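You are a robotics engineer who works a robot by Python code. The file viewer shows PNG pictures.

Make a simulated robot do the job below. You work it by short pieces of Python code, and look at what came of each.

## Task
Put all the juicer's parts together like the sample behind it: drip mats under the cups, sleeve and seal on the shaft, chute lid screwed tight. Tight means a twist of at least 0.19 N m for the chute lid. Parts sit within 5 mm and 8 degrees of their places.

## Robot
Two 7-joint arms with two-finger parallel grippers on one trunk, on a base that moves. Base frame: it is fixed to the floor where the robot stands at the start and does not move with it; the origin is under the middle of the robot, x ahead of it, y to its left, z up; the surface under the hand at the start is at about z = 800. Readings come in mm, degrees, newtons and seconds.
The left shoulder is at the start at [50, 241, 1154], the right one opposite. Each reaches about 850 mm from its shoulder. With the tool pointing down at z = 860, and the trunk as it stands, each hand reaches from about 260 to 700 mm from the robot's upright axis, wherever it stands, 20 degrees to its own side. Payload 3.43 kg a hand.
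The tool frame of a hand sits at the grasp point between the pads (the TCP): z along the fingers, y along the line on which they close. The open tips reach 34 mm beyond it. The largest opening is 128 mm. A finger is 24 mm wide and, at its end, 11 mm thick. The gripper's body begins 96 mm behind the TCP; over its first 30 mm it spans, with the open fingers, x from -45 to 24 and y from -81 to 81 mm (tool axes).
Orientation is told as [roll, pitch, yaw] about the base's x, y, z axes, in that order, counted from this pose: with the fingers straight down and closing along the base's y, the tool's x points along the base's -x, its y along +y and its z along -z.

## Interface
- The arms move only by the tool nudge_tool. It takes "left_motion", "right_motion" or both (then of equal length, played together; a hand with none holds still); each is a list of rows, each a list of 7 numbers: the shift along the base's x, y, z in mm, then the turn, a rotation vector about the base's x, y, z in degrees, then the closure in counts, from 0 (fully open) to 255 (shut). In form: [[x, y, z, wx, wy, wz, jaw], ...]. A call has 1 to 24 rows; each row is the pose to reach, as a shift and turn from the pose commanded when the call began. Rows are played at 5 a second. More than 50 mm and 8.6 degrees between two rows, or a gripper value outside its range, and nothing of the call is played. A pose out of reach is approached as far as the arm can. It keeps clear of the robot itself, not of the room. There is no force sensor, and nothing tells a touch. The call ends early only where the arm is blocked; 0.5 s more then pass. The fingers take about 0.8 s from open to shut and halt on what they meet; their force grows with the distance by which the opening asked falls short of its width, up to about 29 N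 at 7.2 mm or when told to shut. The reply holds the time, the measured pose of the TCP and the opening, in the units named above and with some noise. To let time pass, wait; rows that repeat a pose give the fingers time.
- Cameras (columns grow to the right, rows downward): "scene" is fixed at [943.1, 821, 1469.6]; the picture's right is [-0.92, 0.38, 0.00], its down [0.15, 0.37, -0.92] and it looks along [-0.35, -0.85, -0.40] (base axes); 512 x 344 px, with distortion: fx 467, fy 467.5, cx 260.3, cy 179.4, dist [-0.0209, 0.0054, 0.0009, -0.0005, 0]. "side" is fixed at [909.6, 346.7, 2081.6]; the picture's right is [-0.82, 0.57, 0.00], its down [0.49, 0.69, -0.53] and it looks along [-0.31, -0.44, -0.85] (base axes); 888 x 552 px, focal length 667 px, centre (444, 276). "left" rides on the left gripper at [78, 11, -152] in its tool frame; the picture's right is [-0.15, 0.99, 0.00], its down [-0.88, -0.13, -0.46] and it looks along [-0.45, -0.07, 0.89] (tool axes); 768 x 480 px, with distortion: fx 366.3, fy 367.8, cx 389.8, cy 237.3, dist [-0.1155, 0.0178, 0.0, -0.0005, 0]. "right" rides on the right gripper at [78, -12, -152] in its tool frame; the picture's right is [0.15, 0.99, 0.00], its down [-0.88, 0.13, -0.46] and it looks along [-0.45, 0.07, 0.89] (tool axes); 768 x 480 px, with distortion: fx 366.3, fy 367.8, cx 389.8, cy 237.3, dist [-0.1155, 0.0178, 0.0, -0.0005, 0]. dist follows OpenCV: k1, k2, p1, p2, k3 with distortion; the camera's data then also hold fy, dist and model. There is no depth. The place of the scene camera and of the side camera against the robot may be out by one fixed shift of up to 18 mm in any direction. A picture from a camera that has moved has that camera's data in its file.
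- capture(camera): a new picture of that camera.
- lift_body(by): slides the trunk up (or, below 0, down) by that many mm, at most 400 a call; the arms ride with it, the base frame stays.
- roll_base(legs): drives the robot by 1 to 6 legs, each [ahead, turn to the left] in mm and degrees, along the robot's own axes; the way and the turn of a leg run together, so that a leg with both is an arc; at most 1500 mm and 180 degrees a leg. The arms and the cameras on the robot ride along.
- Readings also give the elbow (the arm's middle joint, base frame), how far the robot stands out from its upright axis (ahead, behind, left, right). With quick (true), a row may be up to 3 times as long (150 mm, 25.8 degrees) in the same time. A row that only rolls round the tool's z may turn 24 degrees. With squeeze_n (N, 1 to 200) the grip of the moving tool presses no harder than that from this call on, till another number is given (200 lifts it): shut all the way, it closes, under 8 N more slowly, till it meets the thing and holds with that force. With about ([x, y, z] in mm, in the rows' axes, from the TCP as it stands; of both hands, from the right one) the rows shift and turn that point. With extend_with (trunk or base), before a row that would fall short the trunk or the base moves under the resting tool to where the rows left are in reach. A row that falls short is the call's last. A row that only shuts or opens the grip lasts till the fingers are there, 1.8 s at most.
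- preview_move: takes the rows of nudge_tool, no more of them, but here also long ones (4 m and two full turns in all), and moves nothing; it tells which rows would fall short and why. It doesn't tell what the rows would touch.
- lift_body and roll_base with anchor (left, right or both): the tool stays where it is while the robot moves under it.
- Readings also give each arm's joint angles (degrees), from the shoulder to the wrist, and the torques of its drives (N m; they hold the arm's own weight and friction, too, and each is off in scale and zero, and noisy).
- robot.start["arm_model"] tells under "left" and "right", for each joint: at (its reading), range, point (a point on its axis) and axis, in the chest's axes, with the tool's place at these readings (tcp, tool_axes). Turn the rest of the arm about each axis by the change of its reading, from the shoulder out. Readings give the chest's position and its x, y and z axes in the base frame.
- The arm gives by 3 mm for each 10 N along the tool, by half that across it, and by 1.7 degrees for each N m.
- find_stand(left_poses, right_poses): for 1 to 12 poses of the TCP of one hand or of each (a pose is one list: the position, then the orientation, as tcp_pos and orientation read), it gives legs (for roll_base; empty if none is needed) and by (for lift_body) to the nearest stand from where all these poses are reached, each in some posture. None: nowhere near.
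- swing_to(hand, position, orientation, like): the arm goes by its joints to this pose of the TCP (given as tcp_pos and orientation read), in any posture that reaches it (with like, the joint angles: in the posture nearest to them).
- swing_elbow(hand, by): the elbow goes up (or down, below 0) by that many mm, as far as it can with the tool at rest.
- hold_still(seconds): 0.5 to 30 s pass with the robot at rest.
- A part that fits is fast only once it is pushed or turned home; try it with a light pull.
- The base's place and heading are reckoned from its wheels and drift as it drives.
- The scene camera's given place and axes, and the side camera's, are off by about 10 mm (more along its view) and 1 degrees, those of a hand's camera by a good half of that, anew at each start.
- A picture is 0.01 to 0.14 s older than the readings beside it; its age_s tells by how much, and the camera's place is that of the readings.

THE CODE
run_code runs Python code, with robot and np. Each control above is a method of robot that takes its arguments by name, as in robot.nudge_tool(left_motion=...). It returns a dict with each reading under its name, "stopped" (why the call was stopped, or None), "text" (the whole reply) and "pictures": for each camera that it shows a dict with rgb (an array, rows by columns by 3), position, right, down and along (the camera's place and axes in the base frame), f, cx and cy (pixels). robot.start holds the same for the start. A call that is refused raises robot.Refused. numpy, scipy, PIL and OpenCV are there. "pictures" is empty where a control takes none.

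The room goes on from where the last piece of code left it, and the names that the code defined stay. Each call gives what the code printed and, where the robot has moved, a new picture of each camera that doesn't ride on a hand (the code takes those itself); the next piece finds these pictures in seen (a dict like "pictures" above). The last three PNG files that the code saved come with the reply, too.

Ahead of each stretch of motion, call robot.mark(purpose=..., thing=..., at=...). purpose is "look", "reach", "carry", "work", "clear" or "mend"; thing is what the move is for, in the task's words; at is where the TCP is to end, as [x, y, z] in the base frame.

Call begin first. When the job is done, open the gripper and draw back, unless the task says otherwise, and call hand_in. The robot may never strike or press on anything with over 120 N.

Request:
begin()

```text
The code runs in /workdir/runs/start0.
clock: 0.0
left_tcp_pos: [299.0, -56.7, 1252.1]
left_orientation: [0.0, 0.1, 0.1]
left_opening: 127.9
left_joint angles: [128.5, -2.3, -69.1, 73.2, 125.1, -115.2, 90.9]
left_joint torques: [10.09, 3.45, 4.02, -2.03, 0.16, 0.02, -0.06]
left_elbow: [286.5, 211.0, 1351.3]
right_tcp_pos: [332.8, -384.5, 999.2]
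right_orientation: [0.0, -0.1, 0.0]
right_opening: 128.0
right_joint angles: [-3.6, 105.3, 11.9, 122.8, -72.8, 88.4, -145.4]
right_joint torques: [4.6, 7.75, 5.66, -1.92, 0.1, 0.07, -0.17]
right_elbow: [76.2, -539.0, 1236.5]
trunk travel left (down, up): [-325.0, 76.0]
robot x, y, heading: [-3.6, 1.3, 0.0]
stands out: [380.0, 280.0, 296.0, 609.0]
chest position: [-0.3, 0.1, 1153.4]
chest axes: [[1.0, 0.0, 0.0], [0.0, 1.0, 0.0], [0.0, 0.0, 1.0]]
at 0 s; pictures: scene, side
```

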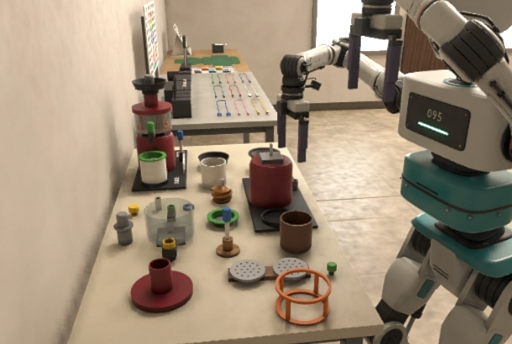

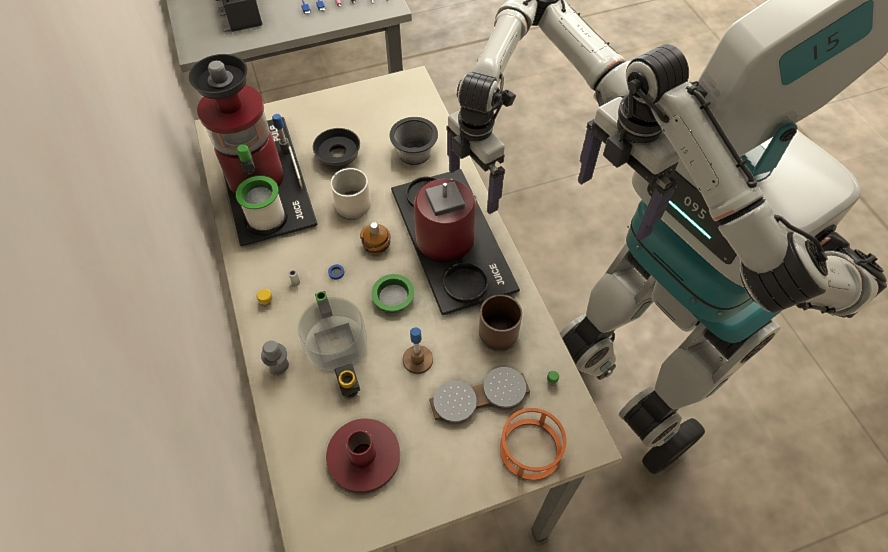

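```python
import numpy as np, cv2, json
from PIL import Image
print(robot.start.keys())
for k,v in robot.start.items():
    if k not in('pictures','text'): print(k, v)
P={}
for c in ['scene','side','left','right']:
    r=robot.capture(camera=c)
    p=r['pictures'][c]; P[c]=p
    print(c,{k:v for k,v in p.items() if k!='rgb'}, p['rgb'].shape)
def save(img,name,scale=1,box=None):
    im=img if box is None else img[box[1]:box[3],box[0]:box[2]]
    if scale!=1: im=cv2.resize(im,None,fx=scale,fy=scale,interpolation=cv2.INTER_CUBIC)
    Image.fromarray(im).save(name)
save(P['left']['rgb'],'l.png',2); save(P['right']['rgb'],'r.png',2)
save(P['side']['rgb'],'s.png',3,(170,40,630,520))
```

```text
dict_keys(['stopped', 'text', 'clock', 'left_tcp_pos', 'left_orientation', 'left_opening', 'left_joint angles', 'left_joint torques', 'left_elbow', 'right_tcp_pos', 'right_orientation', 'right_opening', 'right_joint angles', 'right_joint torques', 'right_elbow', 'trunk travel left (down, up)', 'robot x, y, heading', 'stands out', 'chest position', 'chest axes', 'pictures', 'arm_model'])
stopped None
clock 0.0
left_tcp_pos [299.0, -56.7, 1252.1]
left_orientation [0.0, 0.1, 0.1]
left_opening 127.9
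left_joint angles [128.5, -2.3, -69.1, 73.2, 125.1, -115.2, 90.9]
left_joint torques [10.09, 3.45, 4.02, -2.03, 0.16, 0.02, -0.06]
left_elbow [286.5, 211.0, 1351.3]
right_tcp_pos [332.8, -384.5, 999.2]
right_orientation [0.0, -0.1, 0.0]
right_opening 128.0
right_joint angles [-3.6, 105.3, 11.9, 122.8, -72.8, 88.4, -145.4]
right_joint torques [4.6, 7.75, 5.66, -1.92, 0.1, 0.07, -0.17]
right_elbow [76.2, -539.0, 1236.5]
trunk travel left (down, up) [-325.0, 76.0]
robot x, y, heading [-3.6, 1.3, 0.0]
stands out [380.0, 280.0, 296.0, 609.0]
chest position [-0.3, 0.1, 1153.4]
chest axes [[1.0, 0.0, 0.0], [0.0, 1.0, 0.0], [0.0, 0.0, 1.0]]
arm_model {'left': {'at': [128.47, -2.27, -69.07, 73.24, 125.14, -115.17, 90.92], 'range': [[-66.0, 170.0], [-23.0, 147.0], [-147.0, 147.0], [2.0, 144.0], [-164.0, 164.0], [-115.0, 115.0], [-172.0, 172.0]], 'point': [[50.0, 176.7, 0.0], [50.0, 241.1, 0.0], [122.8, 237.5, 57.8], [287.5, 210.2, 197.8], [302.5, 127.9, 249.0], [299.5, -56.7, 335.7], [299.5, -56.7, 280.7]], 'axis': [[0.0, -1.0, 0.0], [-0.6221, 0.0, 0.783], [-0.7824, 0.0396, -0.6216], [0.5699, -0.3569, -0.7401], [0.0149, 0.9051, -0.425], [-0.9999, 0.0164, -0.0002], [-0.0002, -0.0003, 1.0]], 'slides': [False, False, False, False, False, False, False], 'tcp': [299.5, -56.6, 99.7], 'tool_axes': [[-1.0, 0.0003, -0.0002], [0.0003, 1.0, 0.0003], [0.0002, 0.0003, -1.0]]}, 'right': {'at': [-3.61, 105.31, 11.93, 122.81, -72.76, 88.43, -145.36], 'range': [[-66.0, 170.0], [-23.0, 147.0], [-147.0, 147.0], [2.0, 144.0], [-164.0, 164.0], [-115.0, 115.0], [-172.0, 172.0]], 'point': [[50.0, -176.8, 0.0], [50.0, -241.2, 0.0], [51.5, -330.9, 24.5], [74.9, -539.1, 84.4], [164.9, -500.1, 87.7], [332.6, -384.1, 82.1], [332.6, -384.1, 27.1]], 'axis': [[0.0, -1.0, 0.0], [-0.998, 0.0, 0.0629], [0.0166, -0.9645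, 0.2635], [-0.1469, 0.2583, 0.9548], [0.8222, 0.5685, -0.0273], [-0.5687, 0.8226, 0.0005], [-0.0002, 0.0004, -1.0]], 'slides': [False, False, False, False, False, False, False], 'tcp': [332.5, -384.0, -153.9], 'tool_axes': [[-1.0, -0.0004, 0.0002], [-0.0004, 1.0, 0.0004], [-0.0002, 0.0004, -1.0]]}}
scene {'position': array([ 943.1,  821. , 1469.6]), 'right': array([-0.9247,  0.3806,  0.    ]), 'down': array([ 0.1526,  0.3708, -0.9161]), 'along': array([-0.3487, -0.8472, -0.4009]), 'f': 467.0, 'cx': 260.3, 'cy': 179.4, 'fy': 467.5, 'dist': array([-0.0209,  0.0054,  0.0009, -0.0005,  0.    ]), 'model': 'radial', 'age_s': 0.041} (344, 512, 3)
side {'position': array([ 909.6,  346.7, 2081.6]), 'right': array([-0.8188,  0.5741,  0.    ]), 'down': array([ 0.4855,  0.6923, -0.5339]), 'along': array([-0.3065, -0.4371, -0.8455]), 'f': 666.7, 'cx': 444.0, 'cy': 276.0, 'age_s': 0.026} (552, 888, 3)
left {'position': array([ 222.8,  -45.1, 1405.7]), 'right': array([1.469e-01, 9.892e-01, 1.000e-04]), 'down': array([ 0.8805, -0.1309,  0.4557]), 'along': array([ 0.4507, -0.0668, -0.8901]), 'f': 366.3, 'cx': 389.8, 'cy': 237.3, 'fy': 367.8, 'dist': array([-0.1155,  0.0178,  0.    , -0.0005,  0.    ]), 'model': 'radial', 'age_s': 0.024} (480, 768, 3)
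right {'position': array([ 254.6, -395.2, 1152.6]), 'right': array([-0.1454,  0.9894,  0.0021]), 'down': array([0.8811, 0.1286, 0.4551]), 'along': array([ 0.45  ,  0.068 , -0.8905]), 'f': 366.3, 'cx': 389.8, 'cy': 237.3, 'fy': 367.8, 'dist': array([-0.1155,  0.0178,  0.    , -0.0005,  0.    ]), 'model': 'radial', 'age_s': 0.025} (480, 768, 3)
at 0 s; pictures: l.png, r.png, s.png
```

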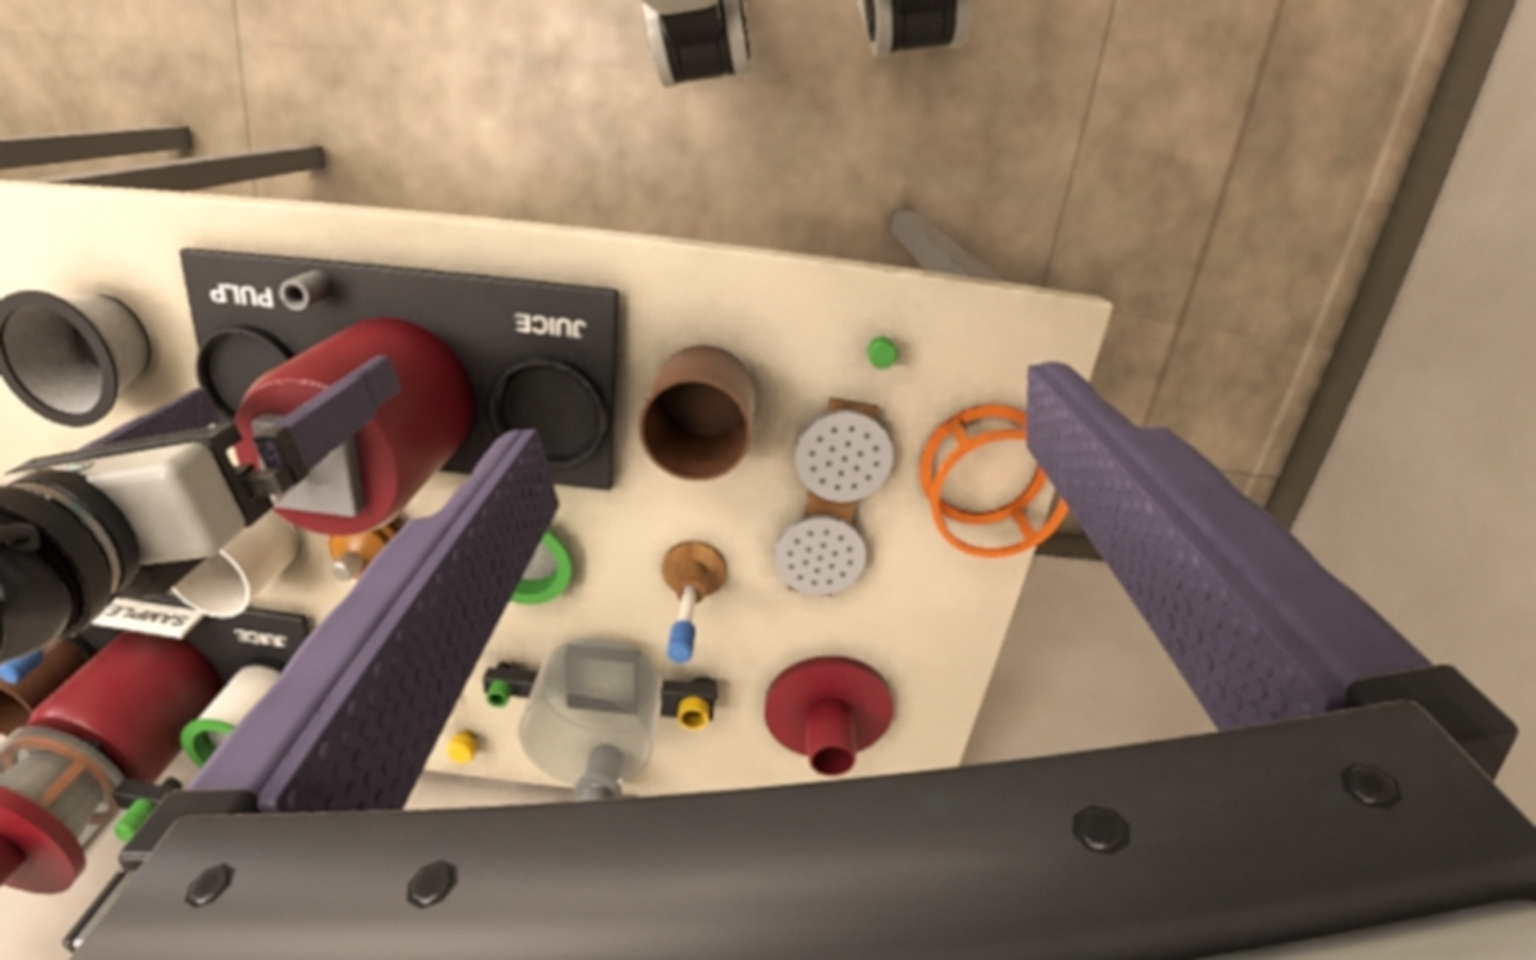

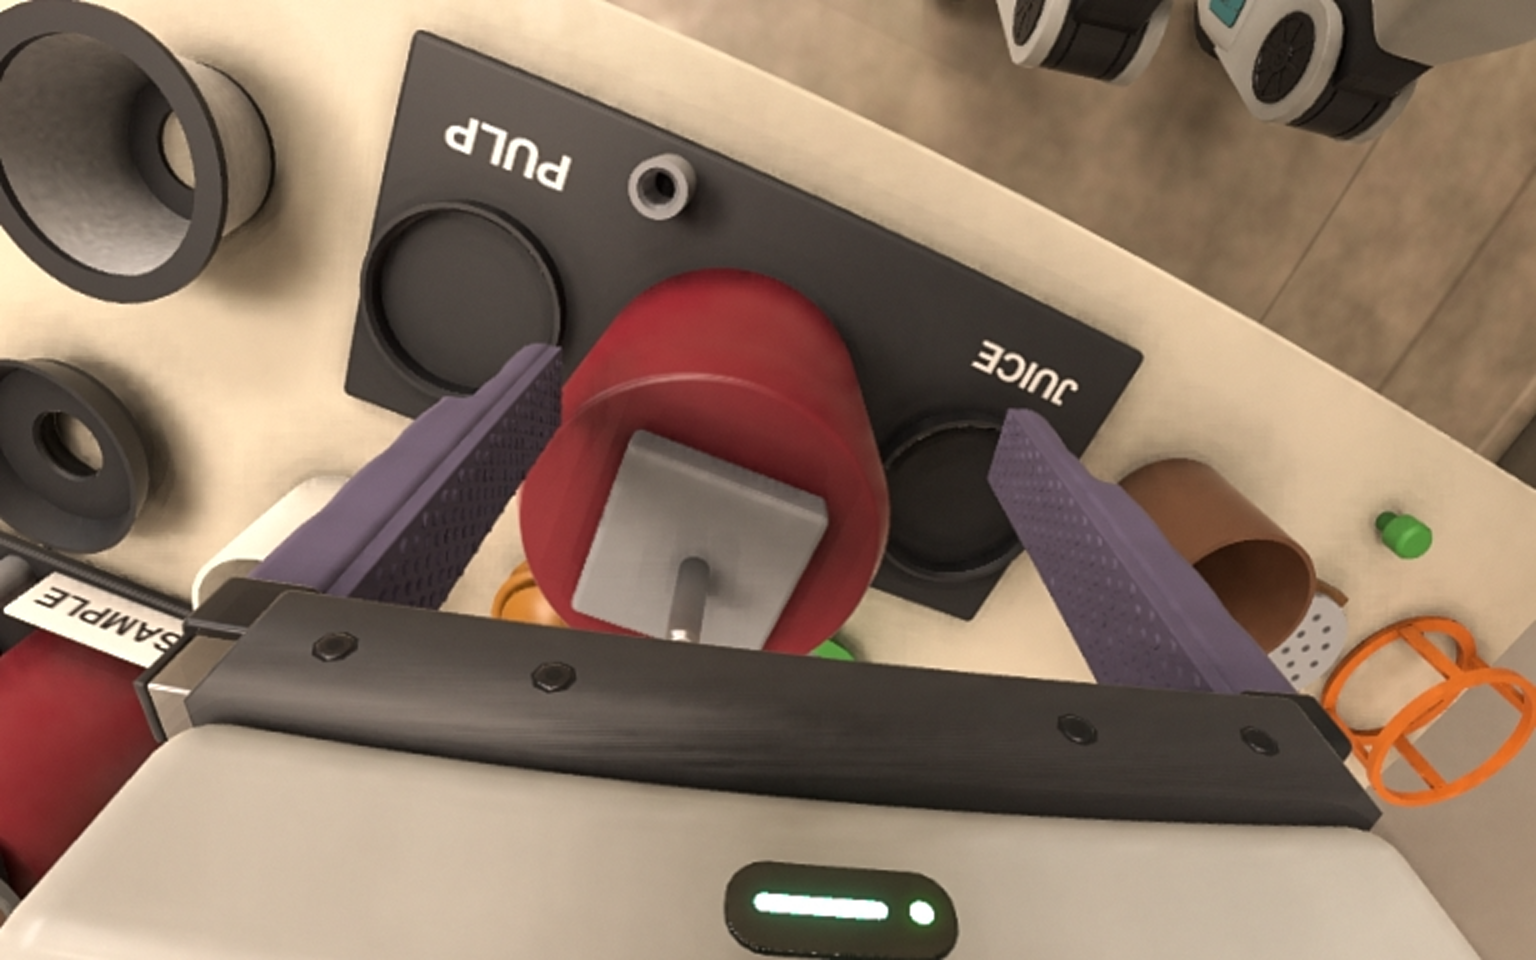

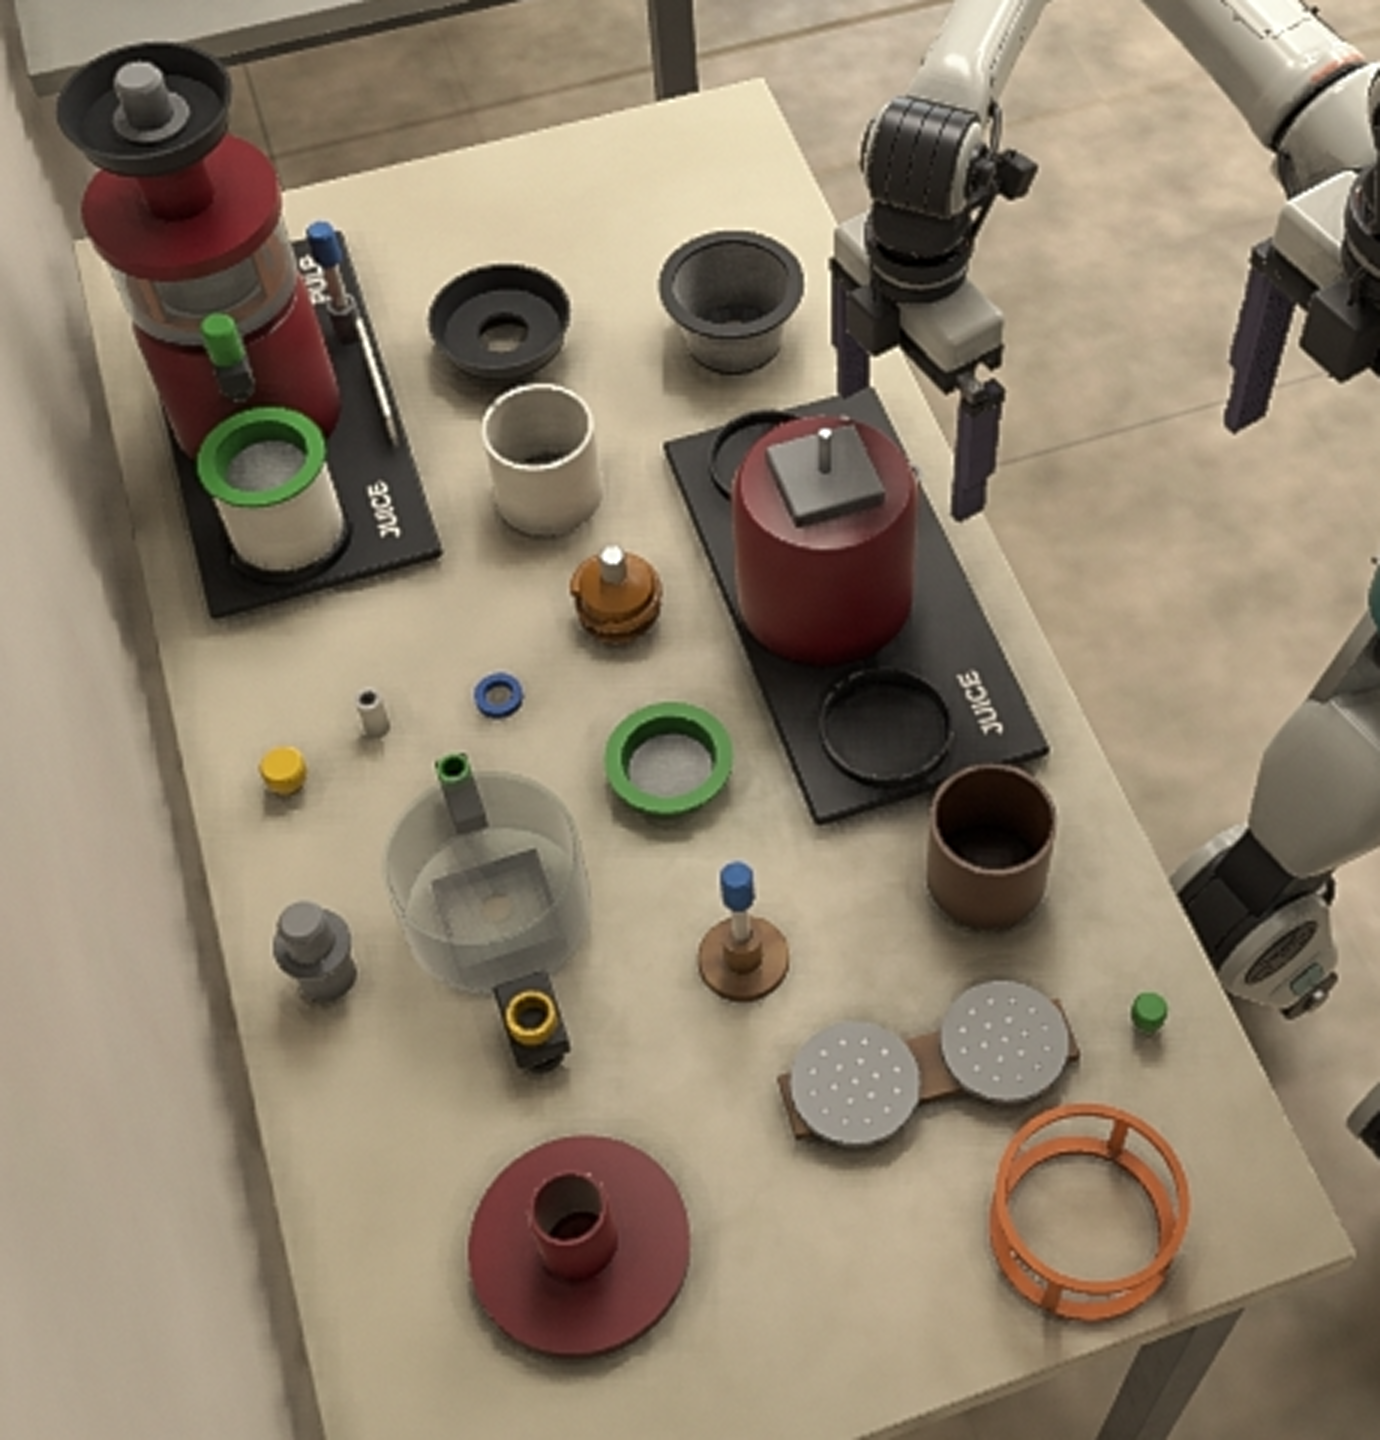

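```python
def avg(c,n=6):
    ims=[];
    for i in range(n):
        p=robot.capture(camera=c)['pictures'][c]; ims.append(p['rgb'].astype(np.float32))
    q=dict(p); q['rgb']=np.clip(np.mean(ims,0)+.5,0,255).astype(np.uint8); return q
for c in ['scene','side','left','right']: P[c]=avg(c,8)
P0=dict(P)
save(P['scene']['rgb'],'a.png',9,(115,65,235,205))
save(P['scene']['rgb'],'b.png',6,(105,135,345,335))
save(P['side']['rgb'],'c.png',7,(180,45,330,250))
```

```text
at 0 s; pictures: a.png, b.png, c.png
```

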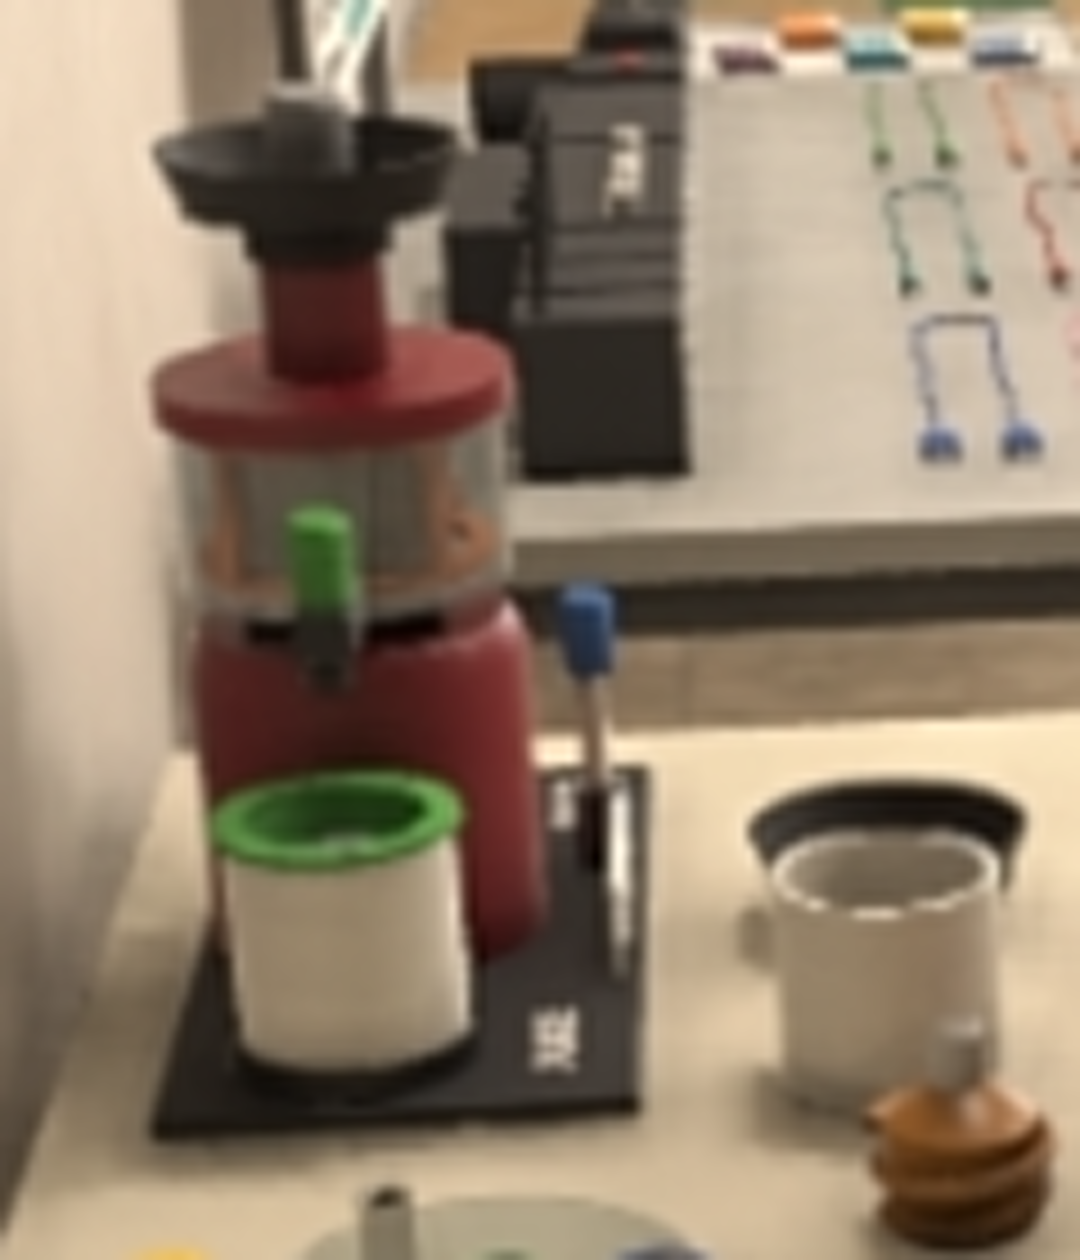

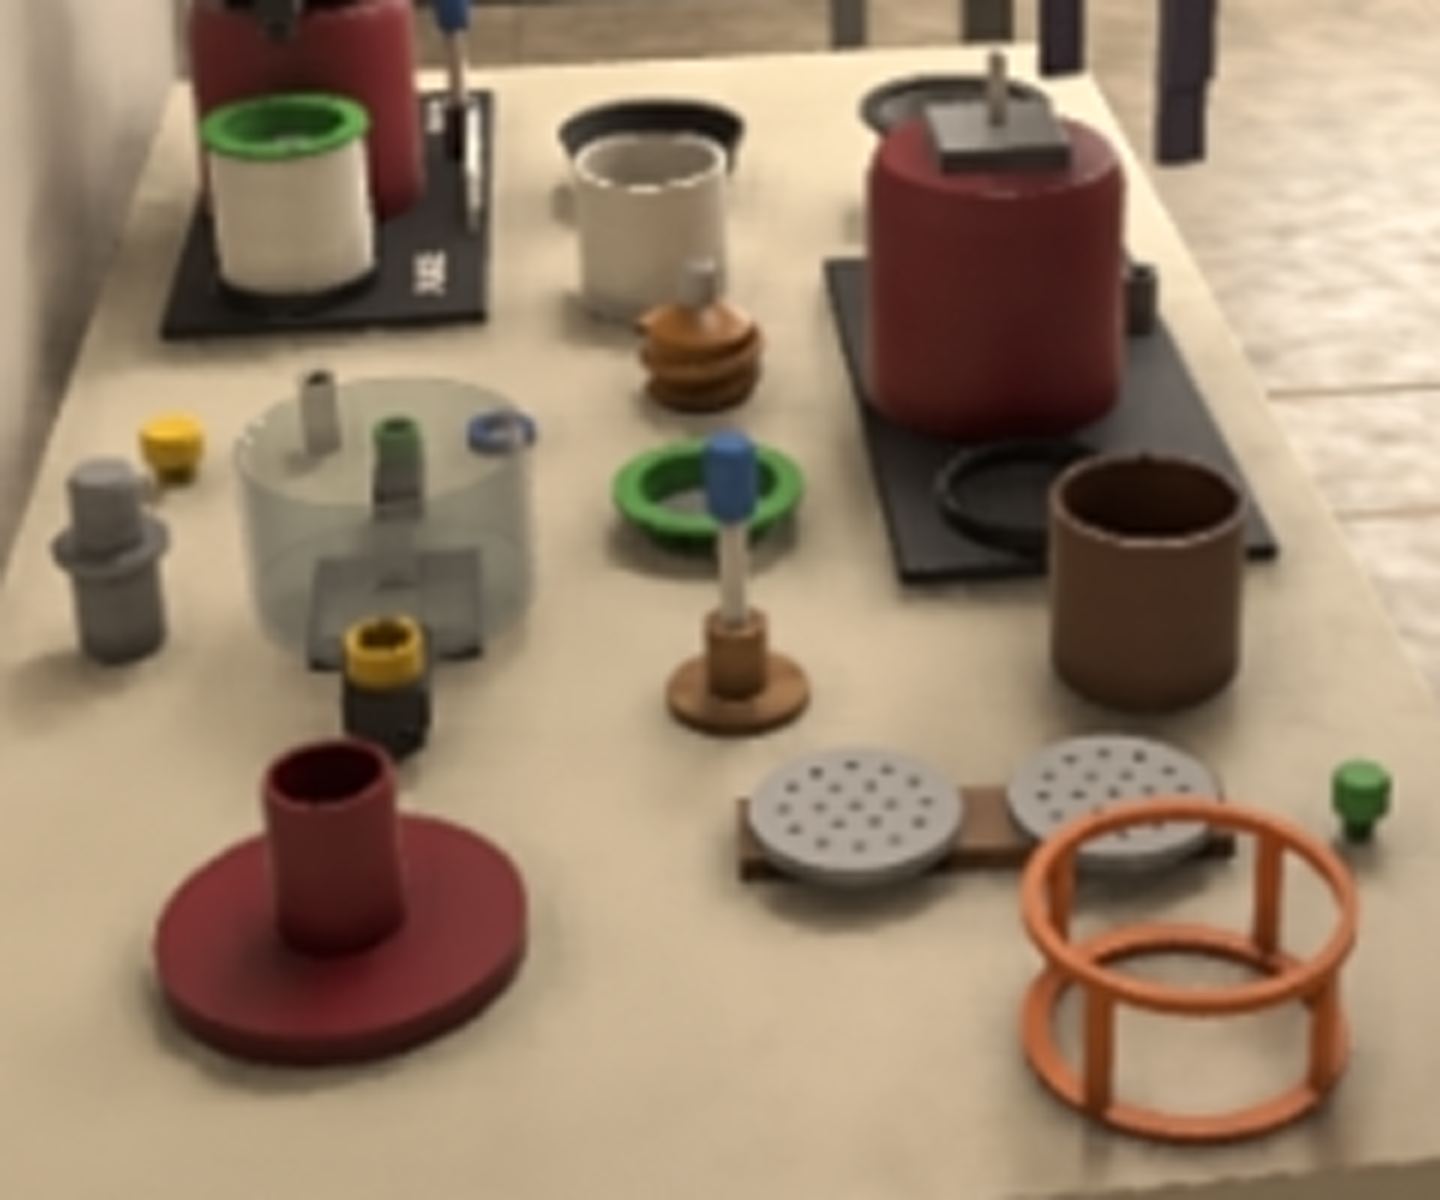

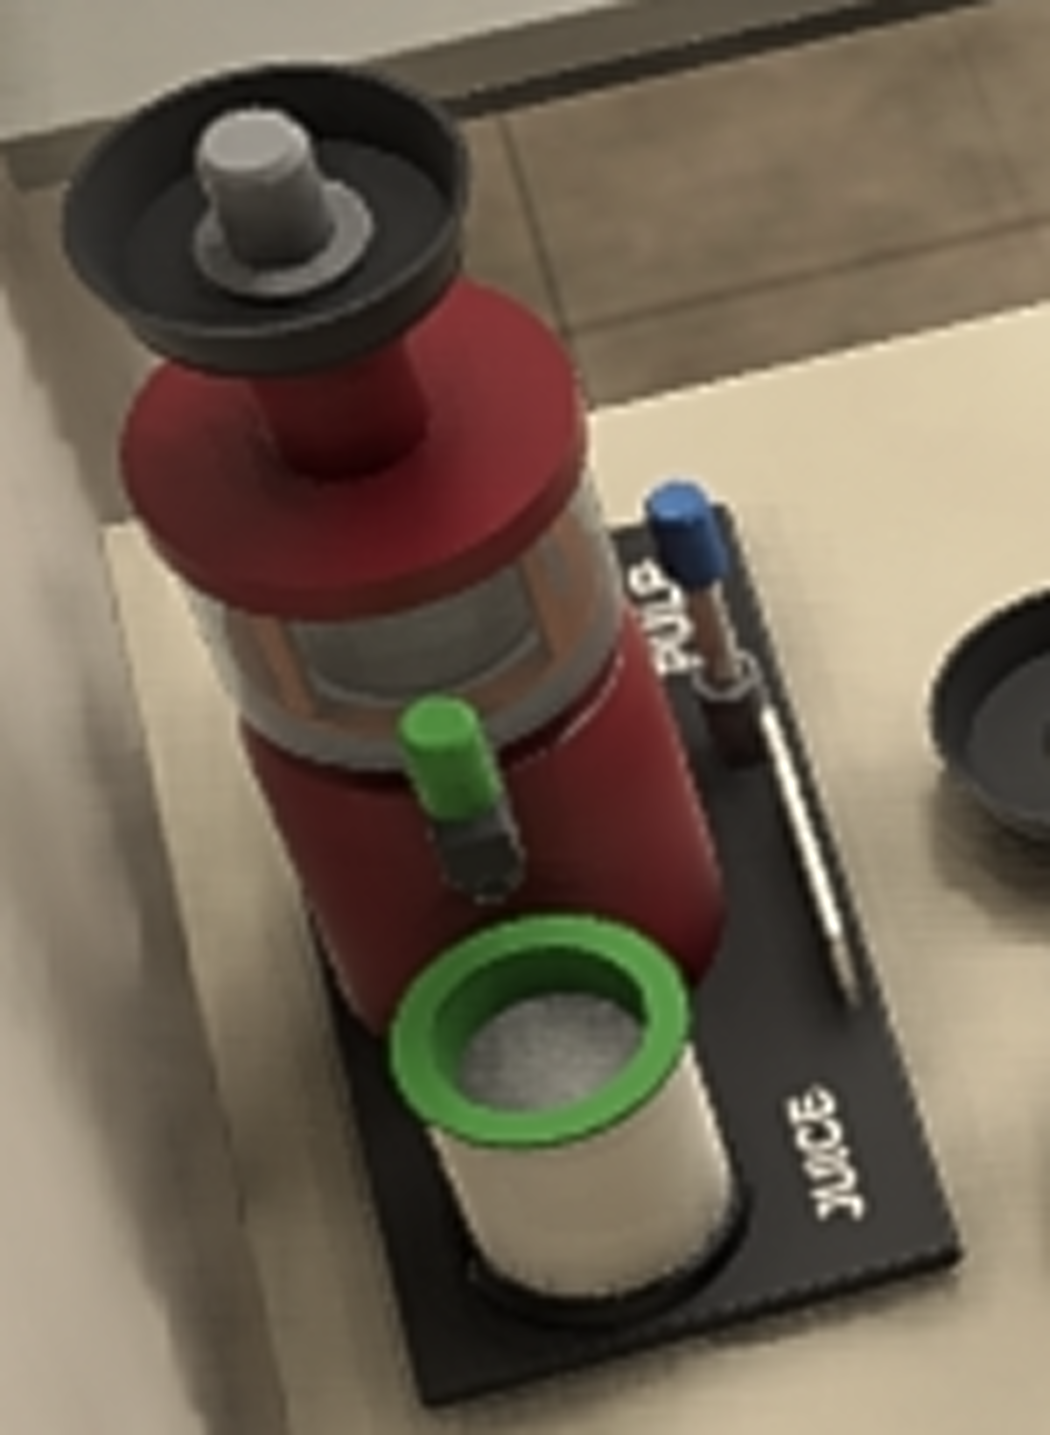

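```python
from scipy.spatial.transform import Rotation as Rot
from scipy.optimize import least_squares
def camR(p):
    M=np.array([p['right'],p['down'],p['along']],float); u,s,vt=np.linalg.svd(M); return u@vt
def Kd(p):
    K=np.array([[p['f'],0,p['cx']],[0,p.get('fy',p['f']),p['cy']],[0,0,1.]])
    return K,np.array(p.get('dist',np.zeros(5)),float)
def proj(p,X):
    X=np.atleast_2d(np.array(X,float)); c=(X-p['position'])@camR(p).T
    K,d=Kd(p); x=c[:,0]/c[:,2]; y=c[:,1]/c[:,2]; r2=x*x+y*y
    k=1+d[0]*r2+d[1]*r2*r2+d[4]*r2**3
    xd=x*k+2*d[2]*x*y+d[3]*(r2+2*x*x); yd=y*k+d[2]*(r2+2*y*y)+2*d[3]*x*y
    return np.c_[K[0,0]*xd+K[0,2],K[1,1]*yd+K[1,2]]
def ray(p,uv):
    K,d=Kd(p); uv=np.atleast_2d(np.array(uv,float))
    n=cv2.undistortPointsIter(uv.reshape(-1,1,2),K,d,None,None,(3,50,1e-9)).reshape(-1,2)
    v=np.c_[n,np.ones(len(n))]@camR(p); return v/np.linalg.norm(v,axis=1)[:,None]
def onz(p,uv,z):
    v=ray(p,uv); t=(z-p['position'][2])/v[:,2]; return p['position']+v*t[:,None]
def tri(obs):
    A=np.zeros((3,3));b=np.zeros(3)
    for p,uv in obs:
        v=ray(p,uv)[0]; M=np.eye(3)-np.outer(v,v); A+=M; b+=M@p['position']
    X=np.linalg.solve(A,b); return X,[np.round(proj(p,X)[0]-uv,1) for p,uv in obs]
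def zoom(p,name,box,s=4,step=20,curves=(),pts=(),gamma=1.0):
    img=p['rgb'] if isinstance(p,dict) else p
    x0,y0,x1,y1=[int(v) for v in box]; x0=max(x0,0);y0=max(y0,0);x1=min(x1,img.shape[1]);y1=min(y1,img.shape[0])
    im=img[y0:y1,x0:x1]
    if gamma!=1: im=(255*(im/255.)**gamma).astype(np.uint8)
    im=np.ascontiguousarray(cv2.resize(im,None,fx=s,fy=s,interpolation=cv2.INTER_CUBIC))
    T=lambda u,v:(int(round((u-x0+.5)*s-.5)),int(round((v-y0+.5)*s-.5)))
    if step:
        for u in range((x0//step+1)*step,x1,step):
            a=T(u,y0)[0]; cv2.line(im,(a,0),(a,8),(0,255,255),1); cv2.putText(im,str(u),(a-14,22),0,.45,(0,255,255),1,cv2.LINE_AA)
            for v in range((y0//step+1)*step,y1,step):
                cv2.drawMarker(im,T(u,v),(0,255,255),cv2.MARKER_CROSS,5,1)
        for v in range((y0//step+1)*step,y1,step):
            a=T(x0,v)[1]; cv2.putText(im,str(v),(2,a+5),0,.45,(0,255,255),1,cv2.LINE_AA)
    cols=[(255,0,255),(0,255,0),(255,255,0),(0,160,255),(255,80,80)]
    for i,c in enumerate(curves):
        q=np.array([T(u,v) for u,v in c if abs(u)<5000 and abs(v)<5000],np.int32)
        if len(q): cv2.polylines(im,[q],False,cols[i%5],1,cv2.LINE_AA)
    for u,v in pts: cv2.circle(im,T(u,v),2,(255,0,255),-1)
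    if name: Image.fromarray(im).save(name)
    return im
def circ(c,r,n=72):
    a=np.linspace(0,2*np.pi,n+1); return np.c_[c[0]+r*np.cos(a),c[1]+r*np.sin(a),np.full(n+1,c[2])]
zoom(P['side'],'a.png',(310,110,540,330),6)
zoom(P['side'],'b.png',(240,250,440,510),5)
zoom(P['side'],'c.png',(400,280,630,500),6)
```

```text
at 0 s; pictures: a.png, b.png, c.png
```

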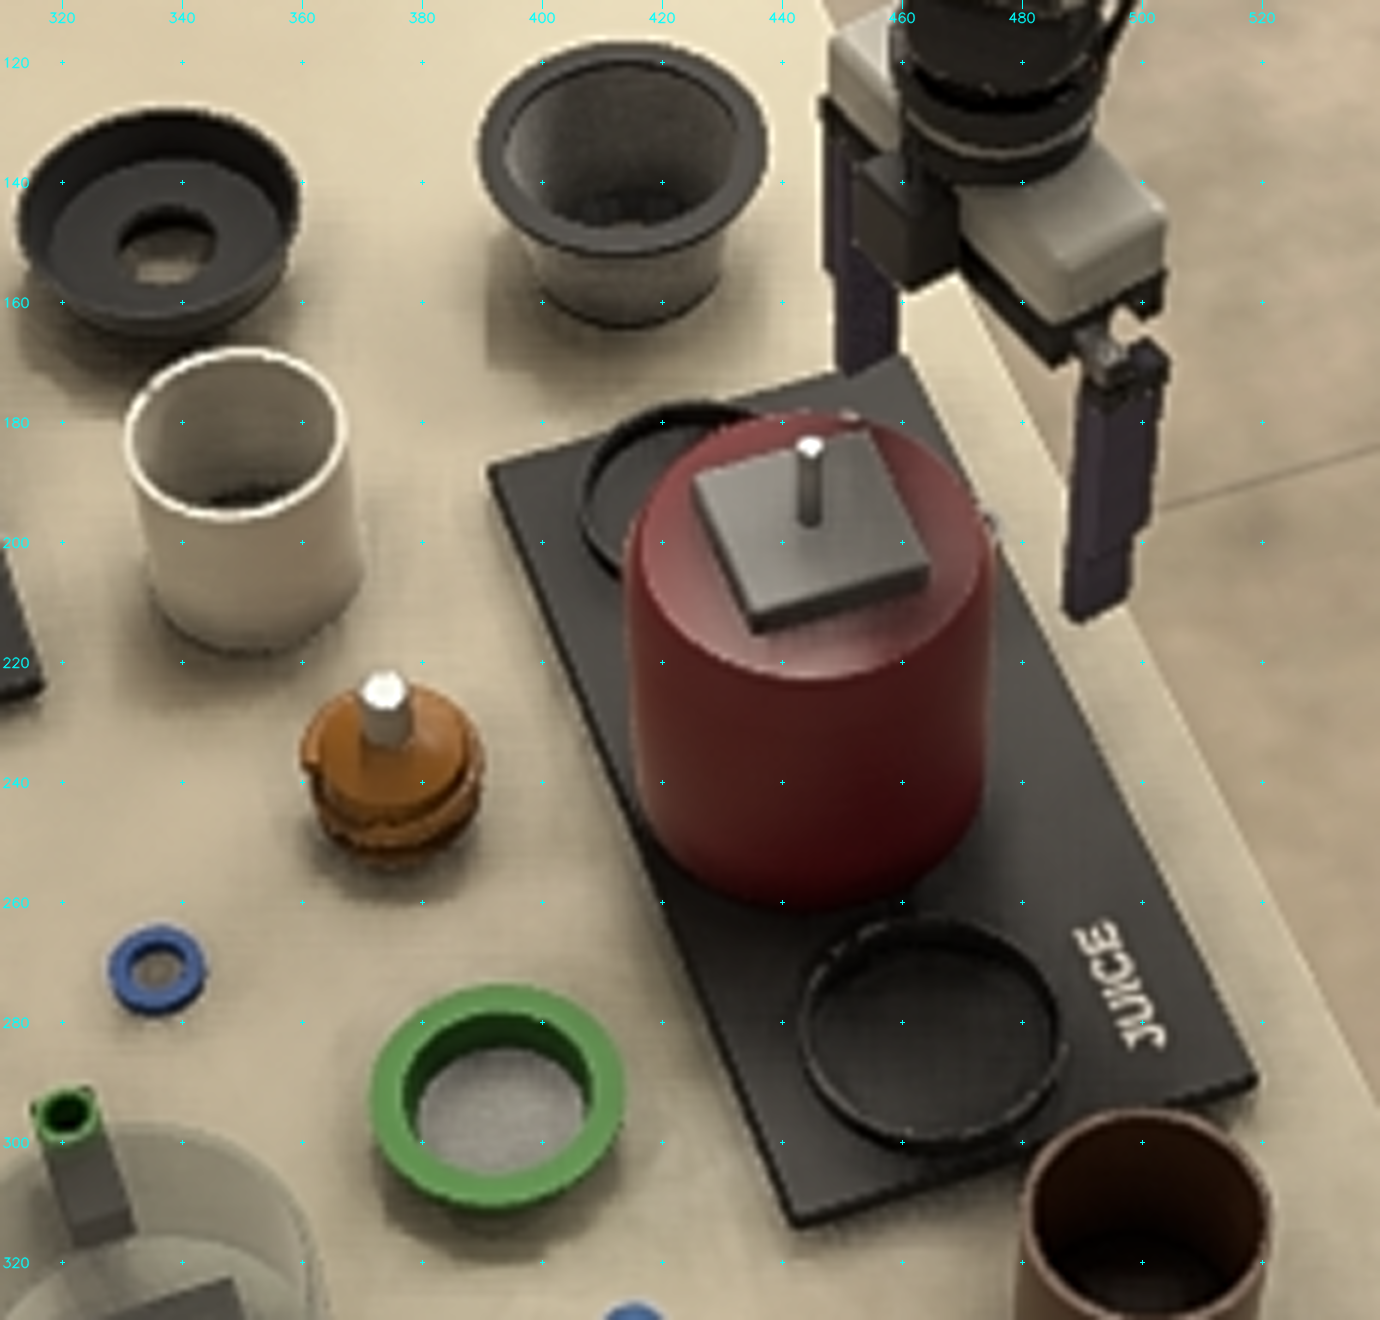

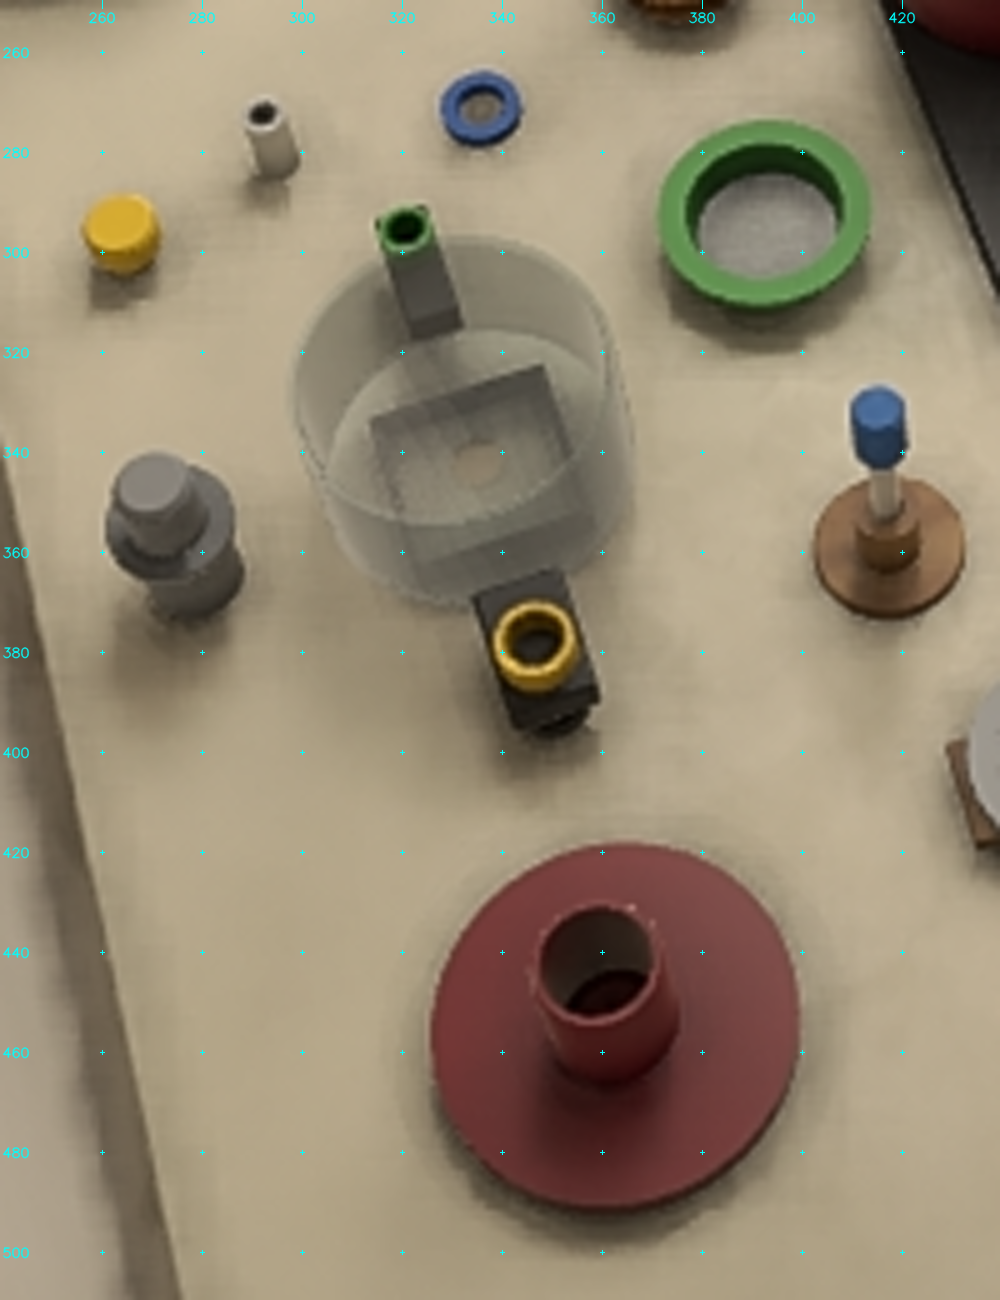

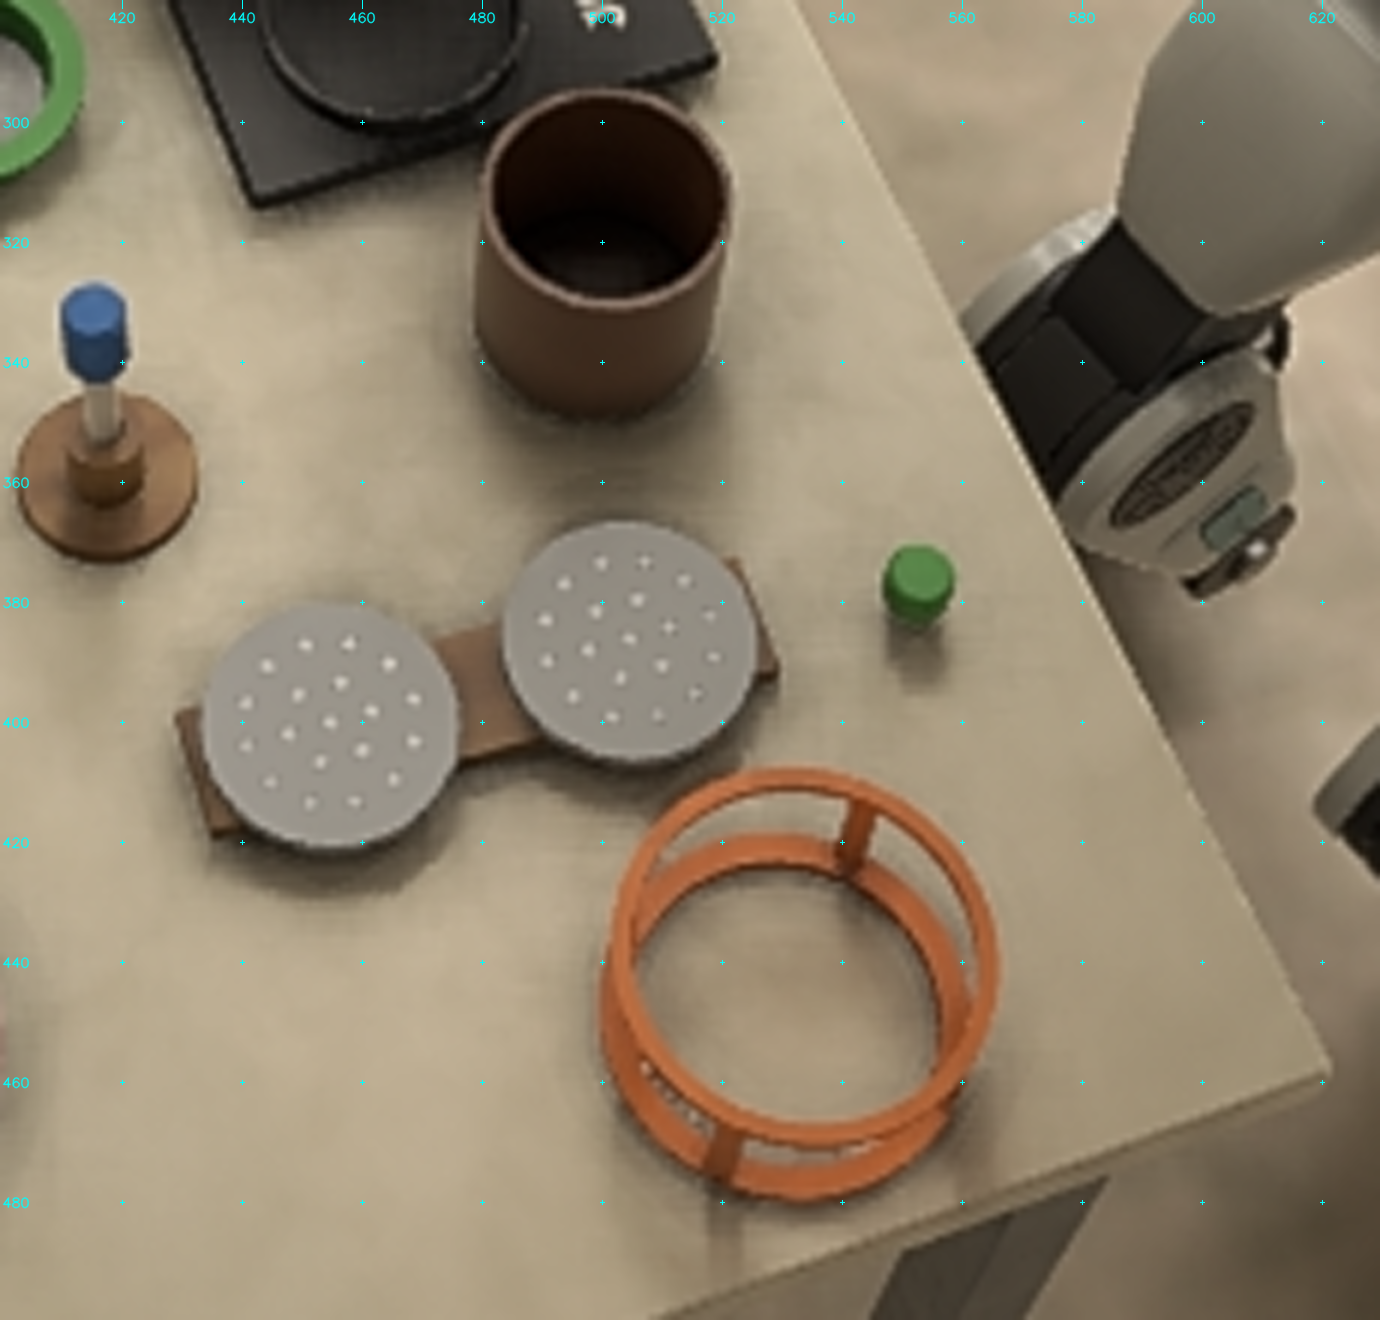

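```python
zoom(P['left'],'a.png',(0,80,330,330),4.5)
zoom(P['left'],'b.png',(200,130,570,410),4)
zoom(P['left'],'c.png',(0,250,200,480),6)
```

```text
at 0 s; pictures: a.png, b.png, c.png
```

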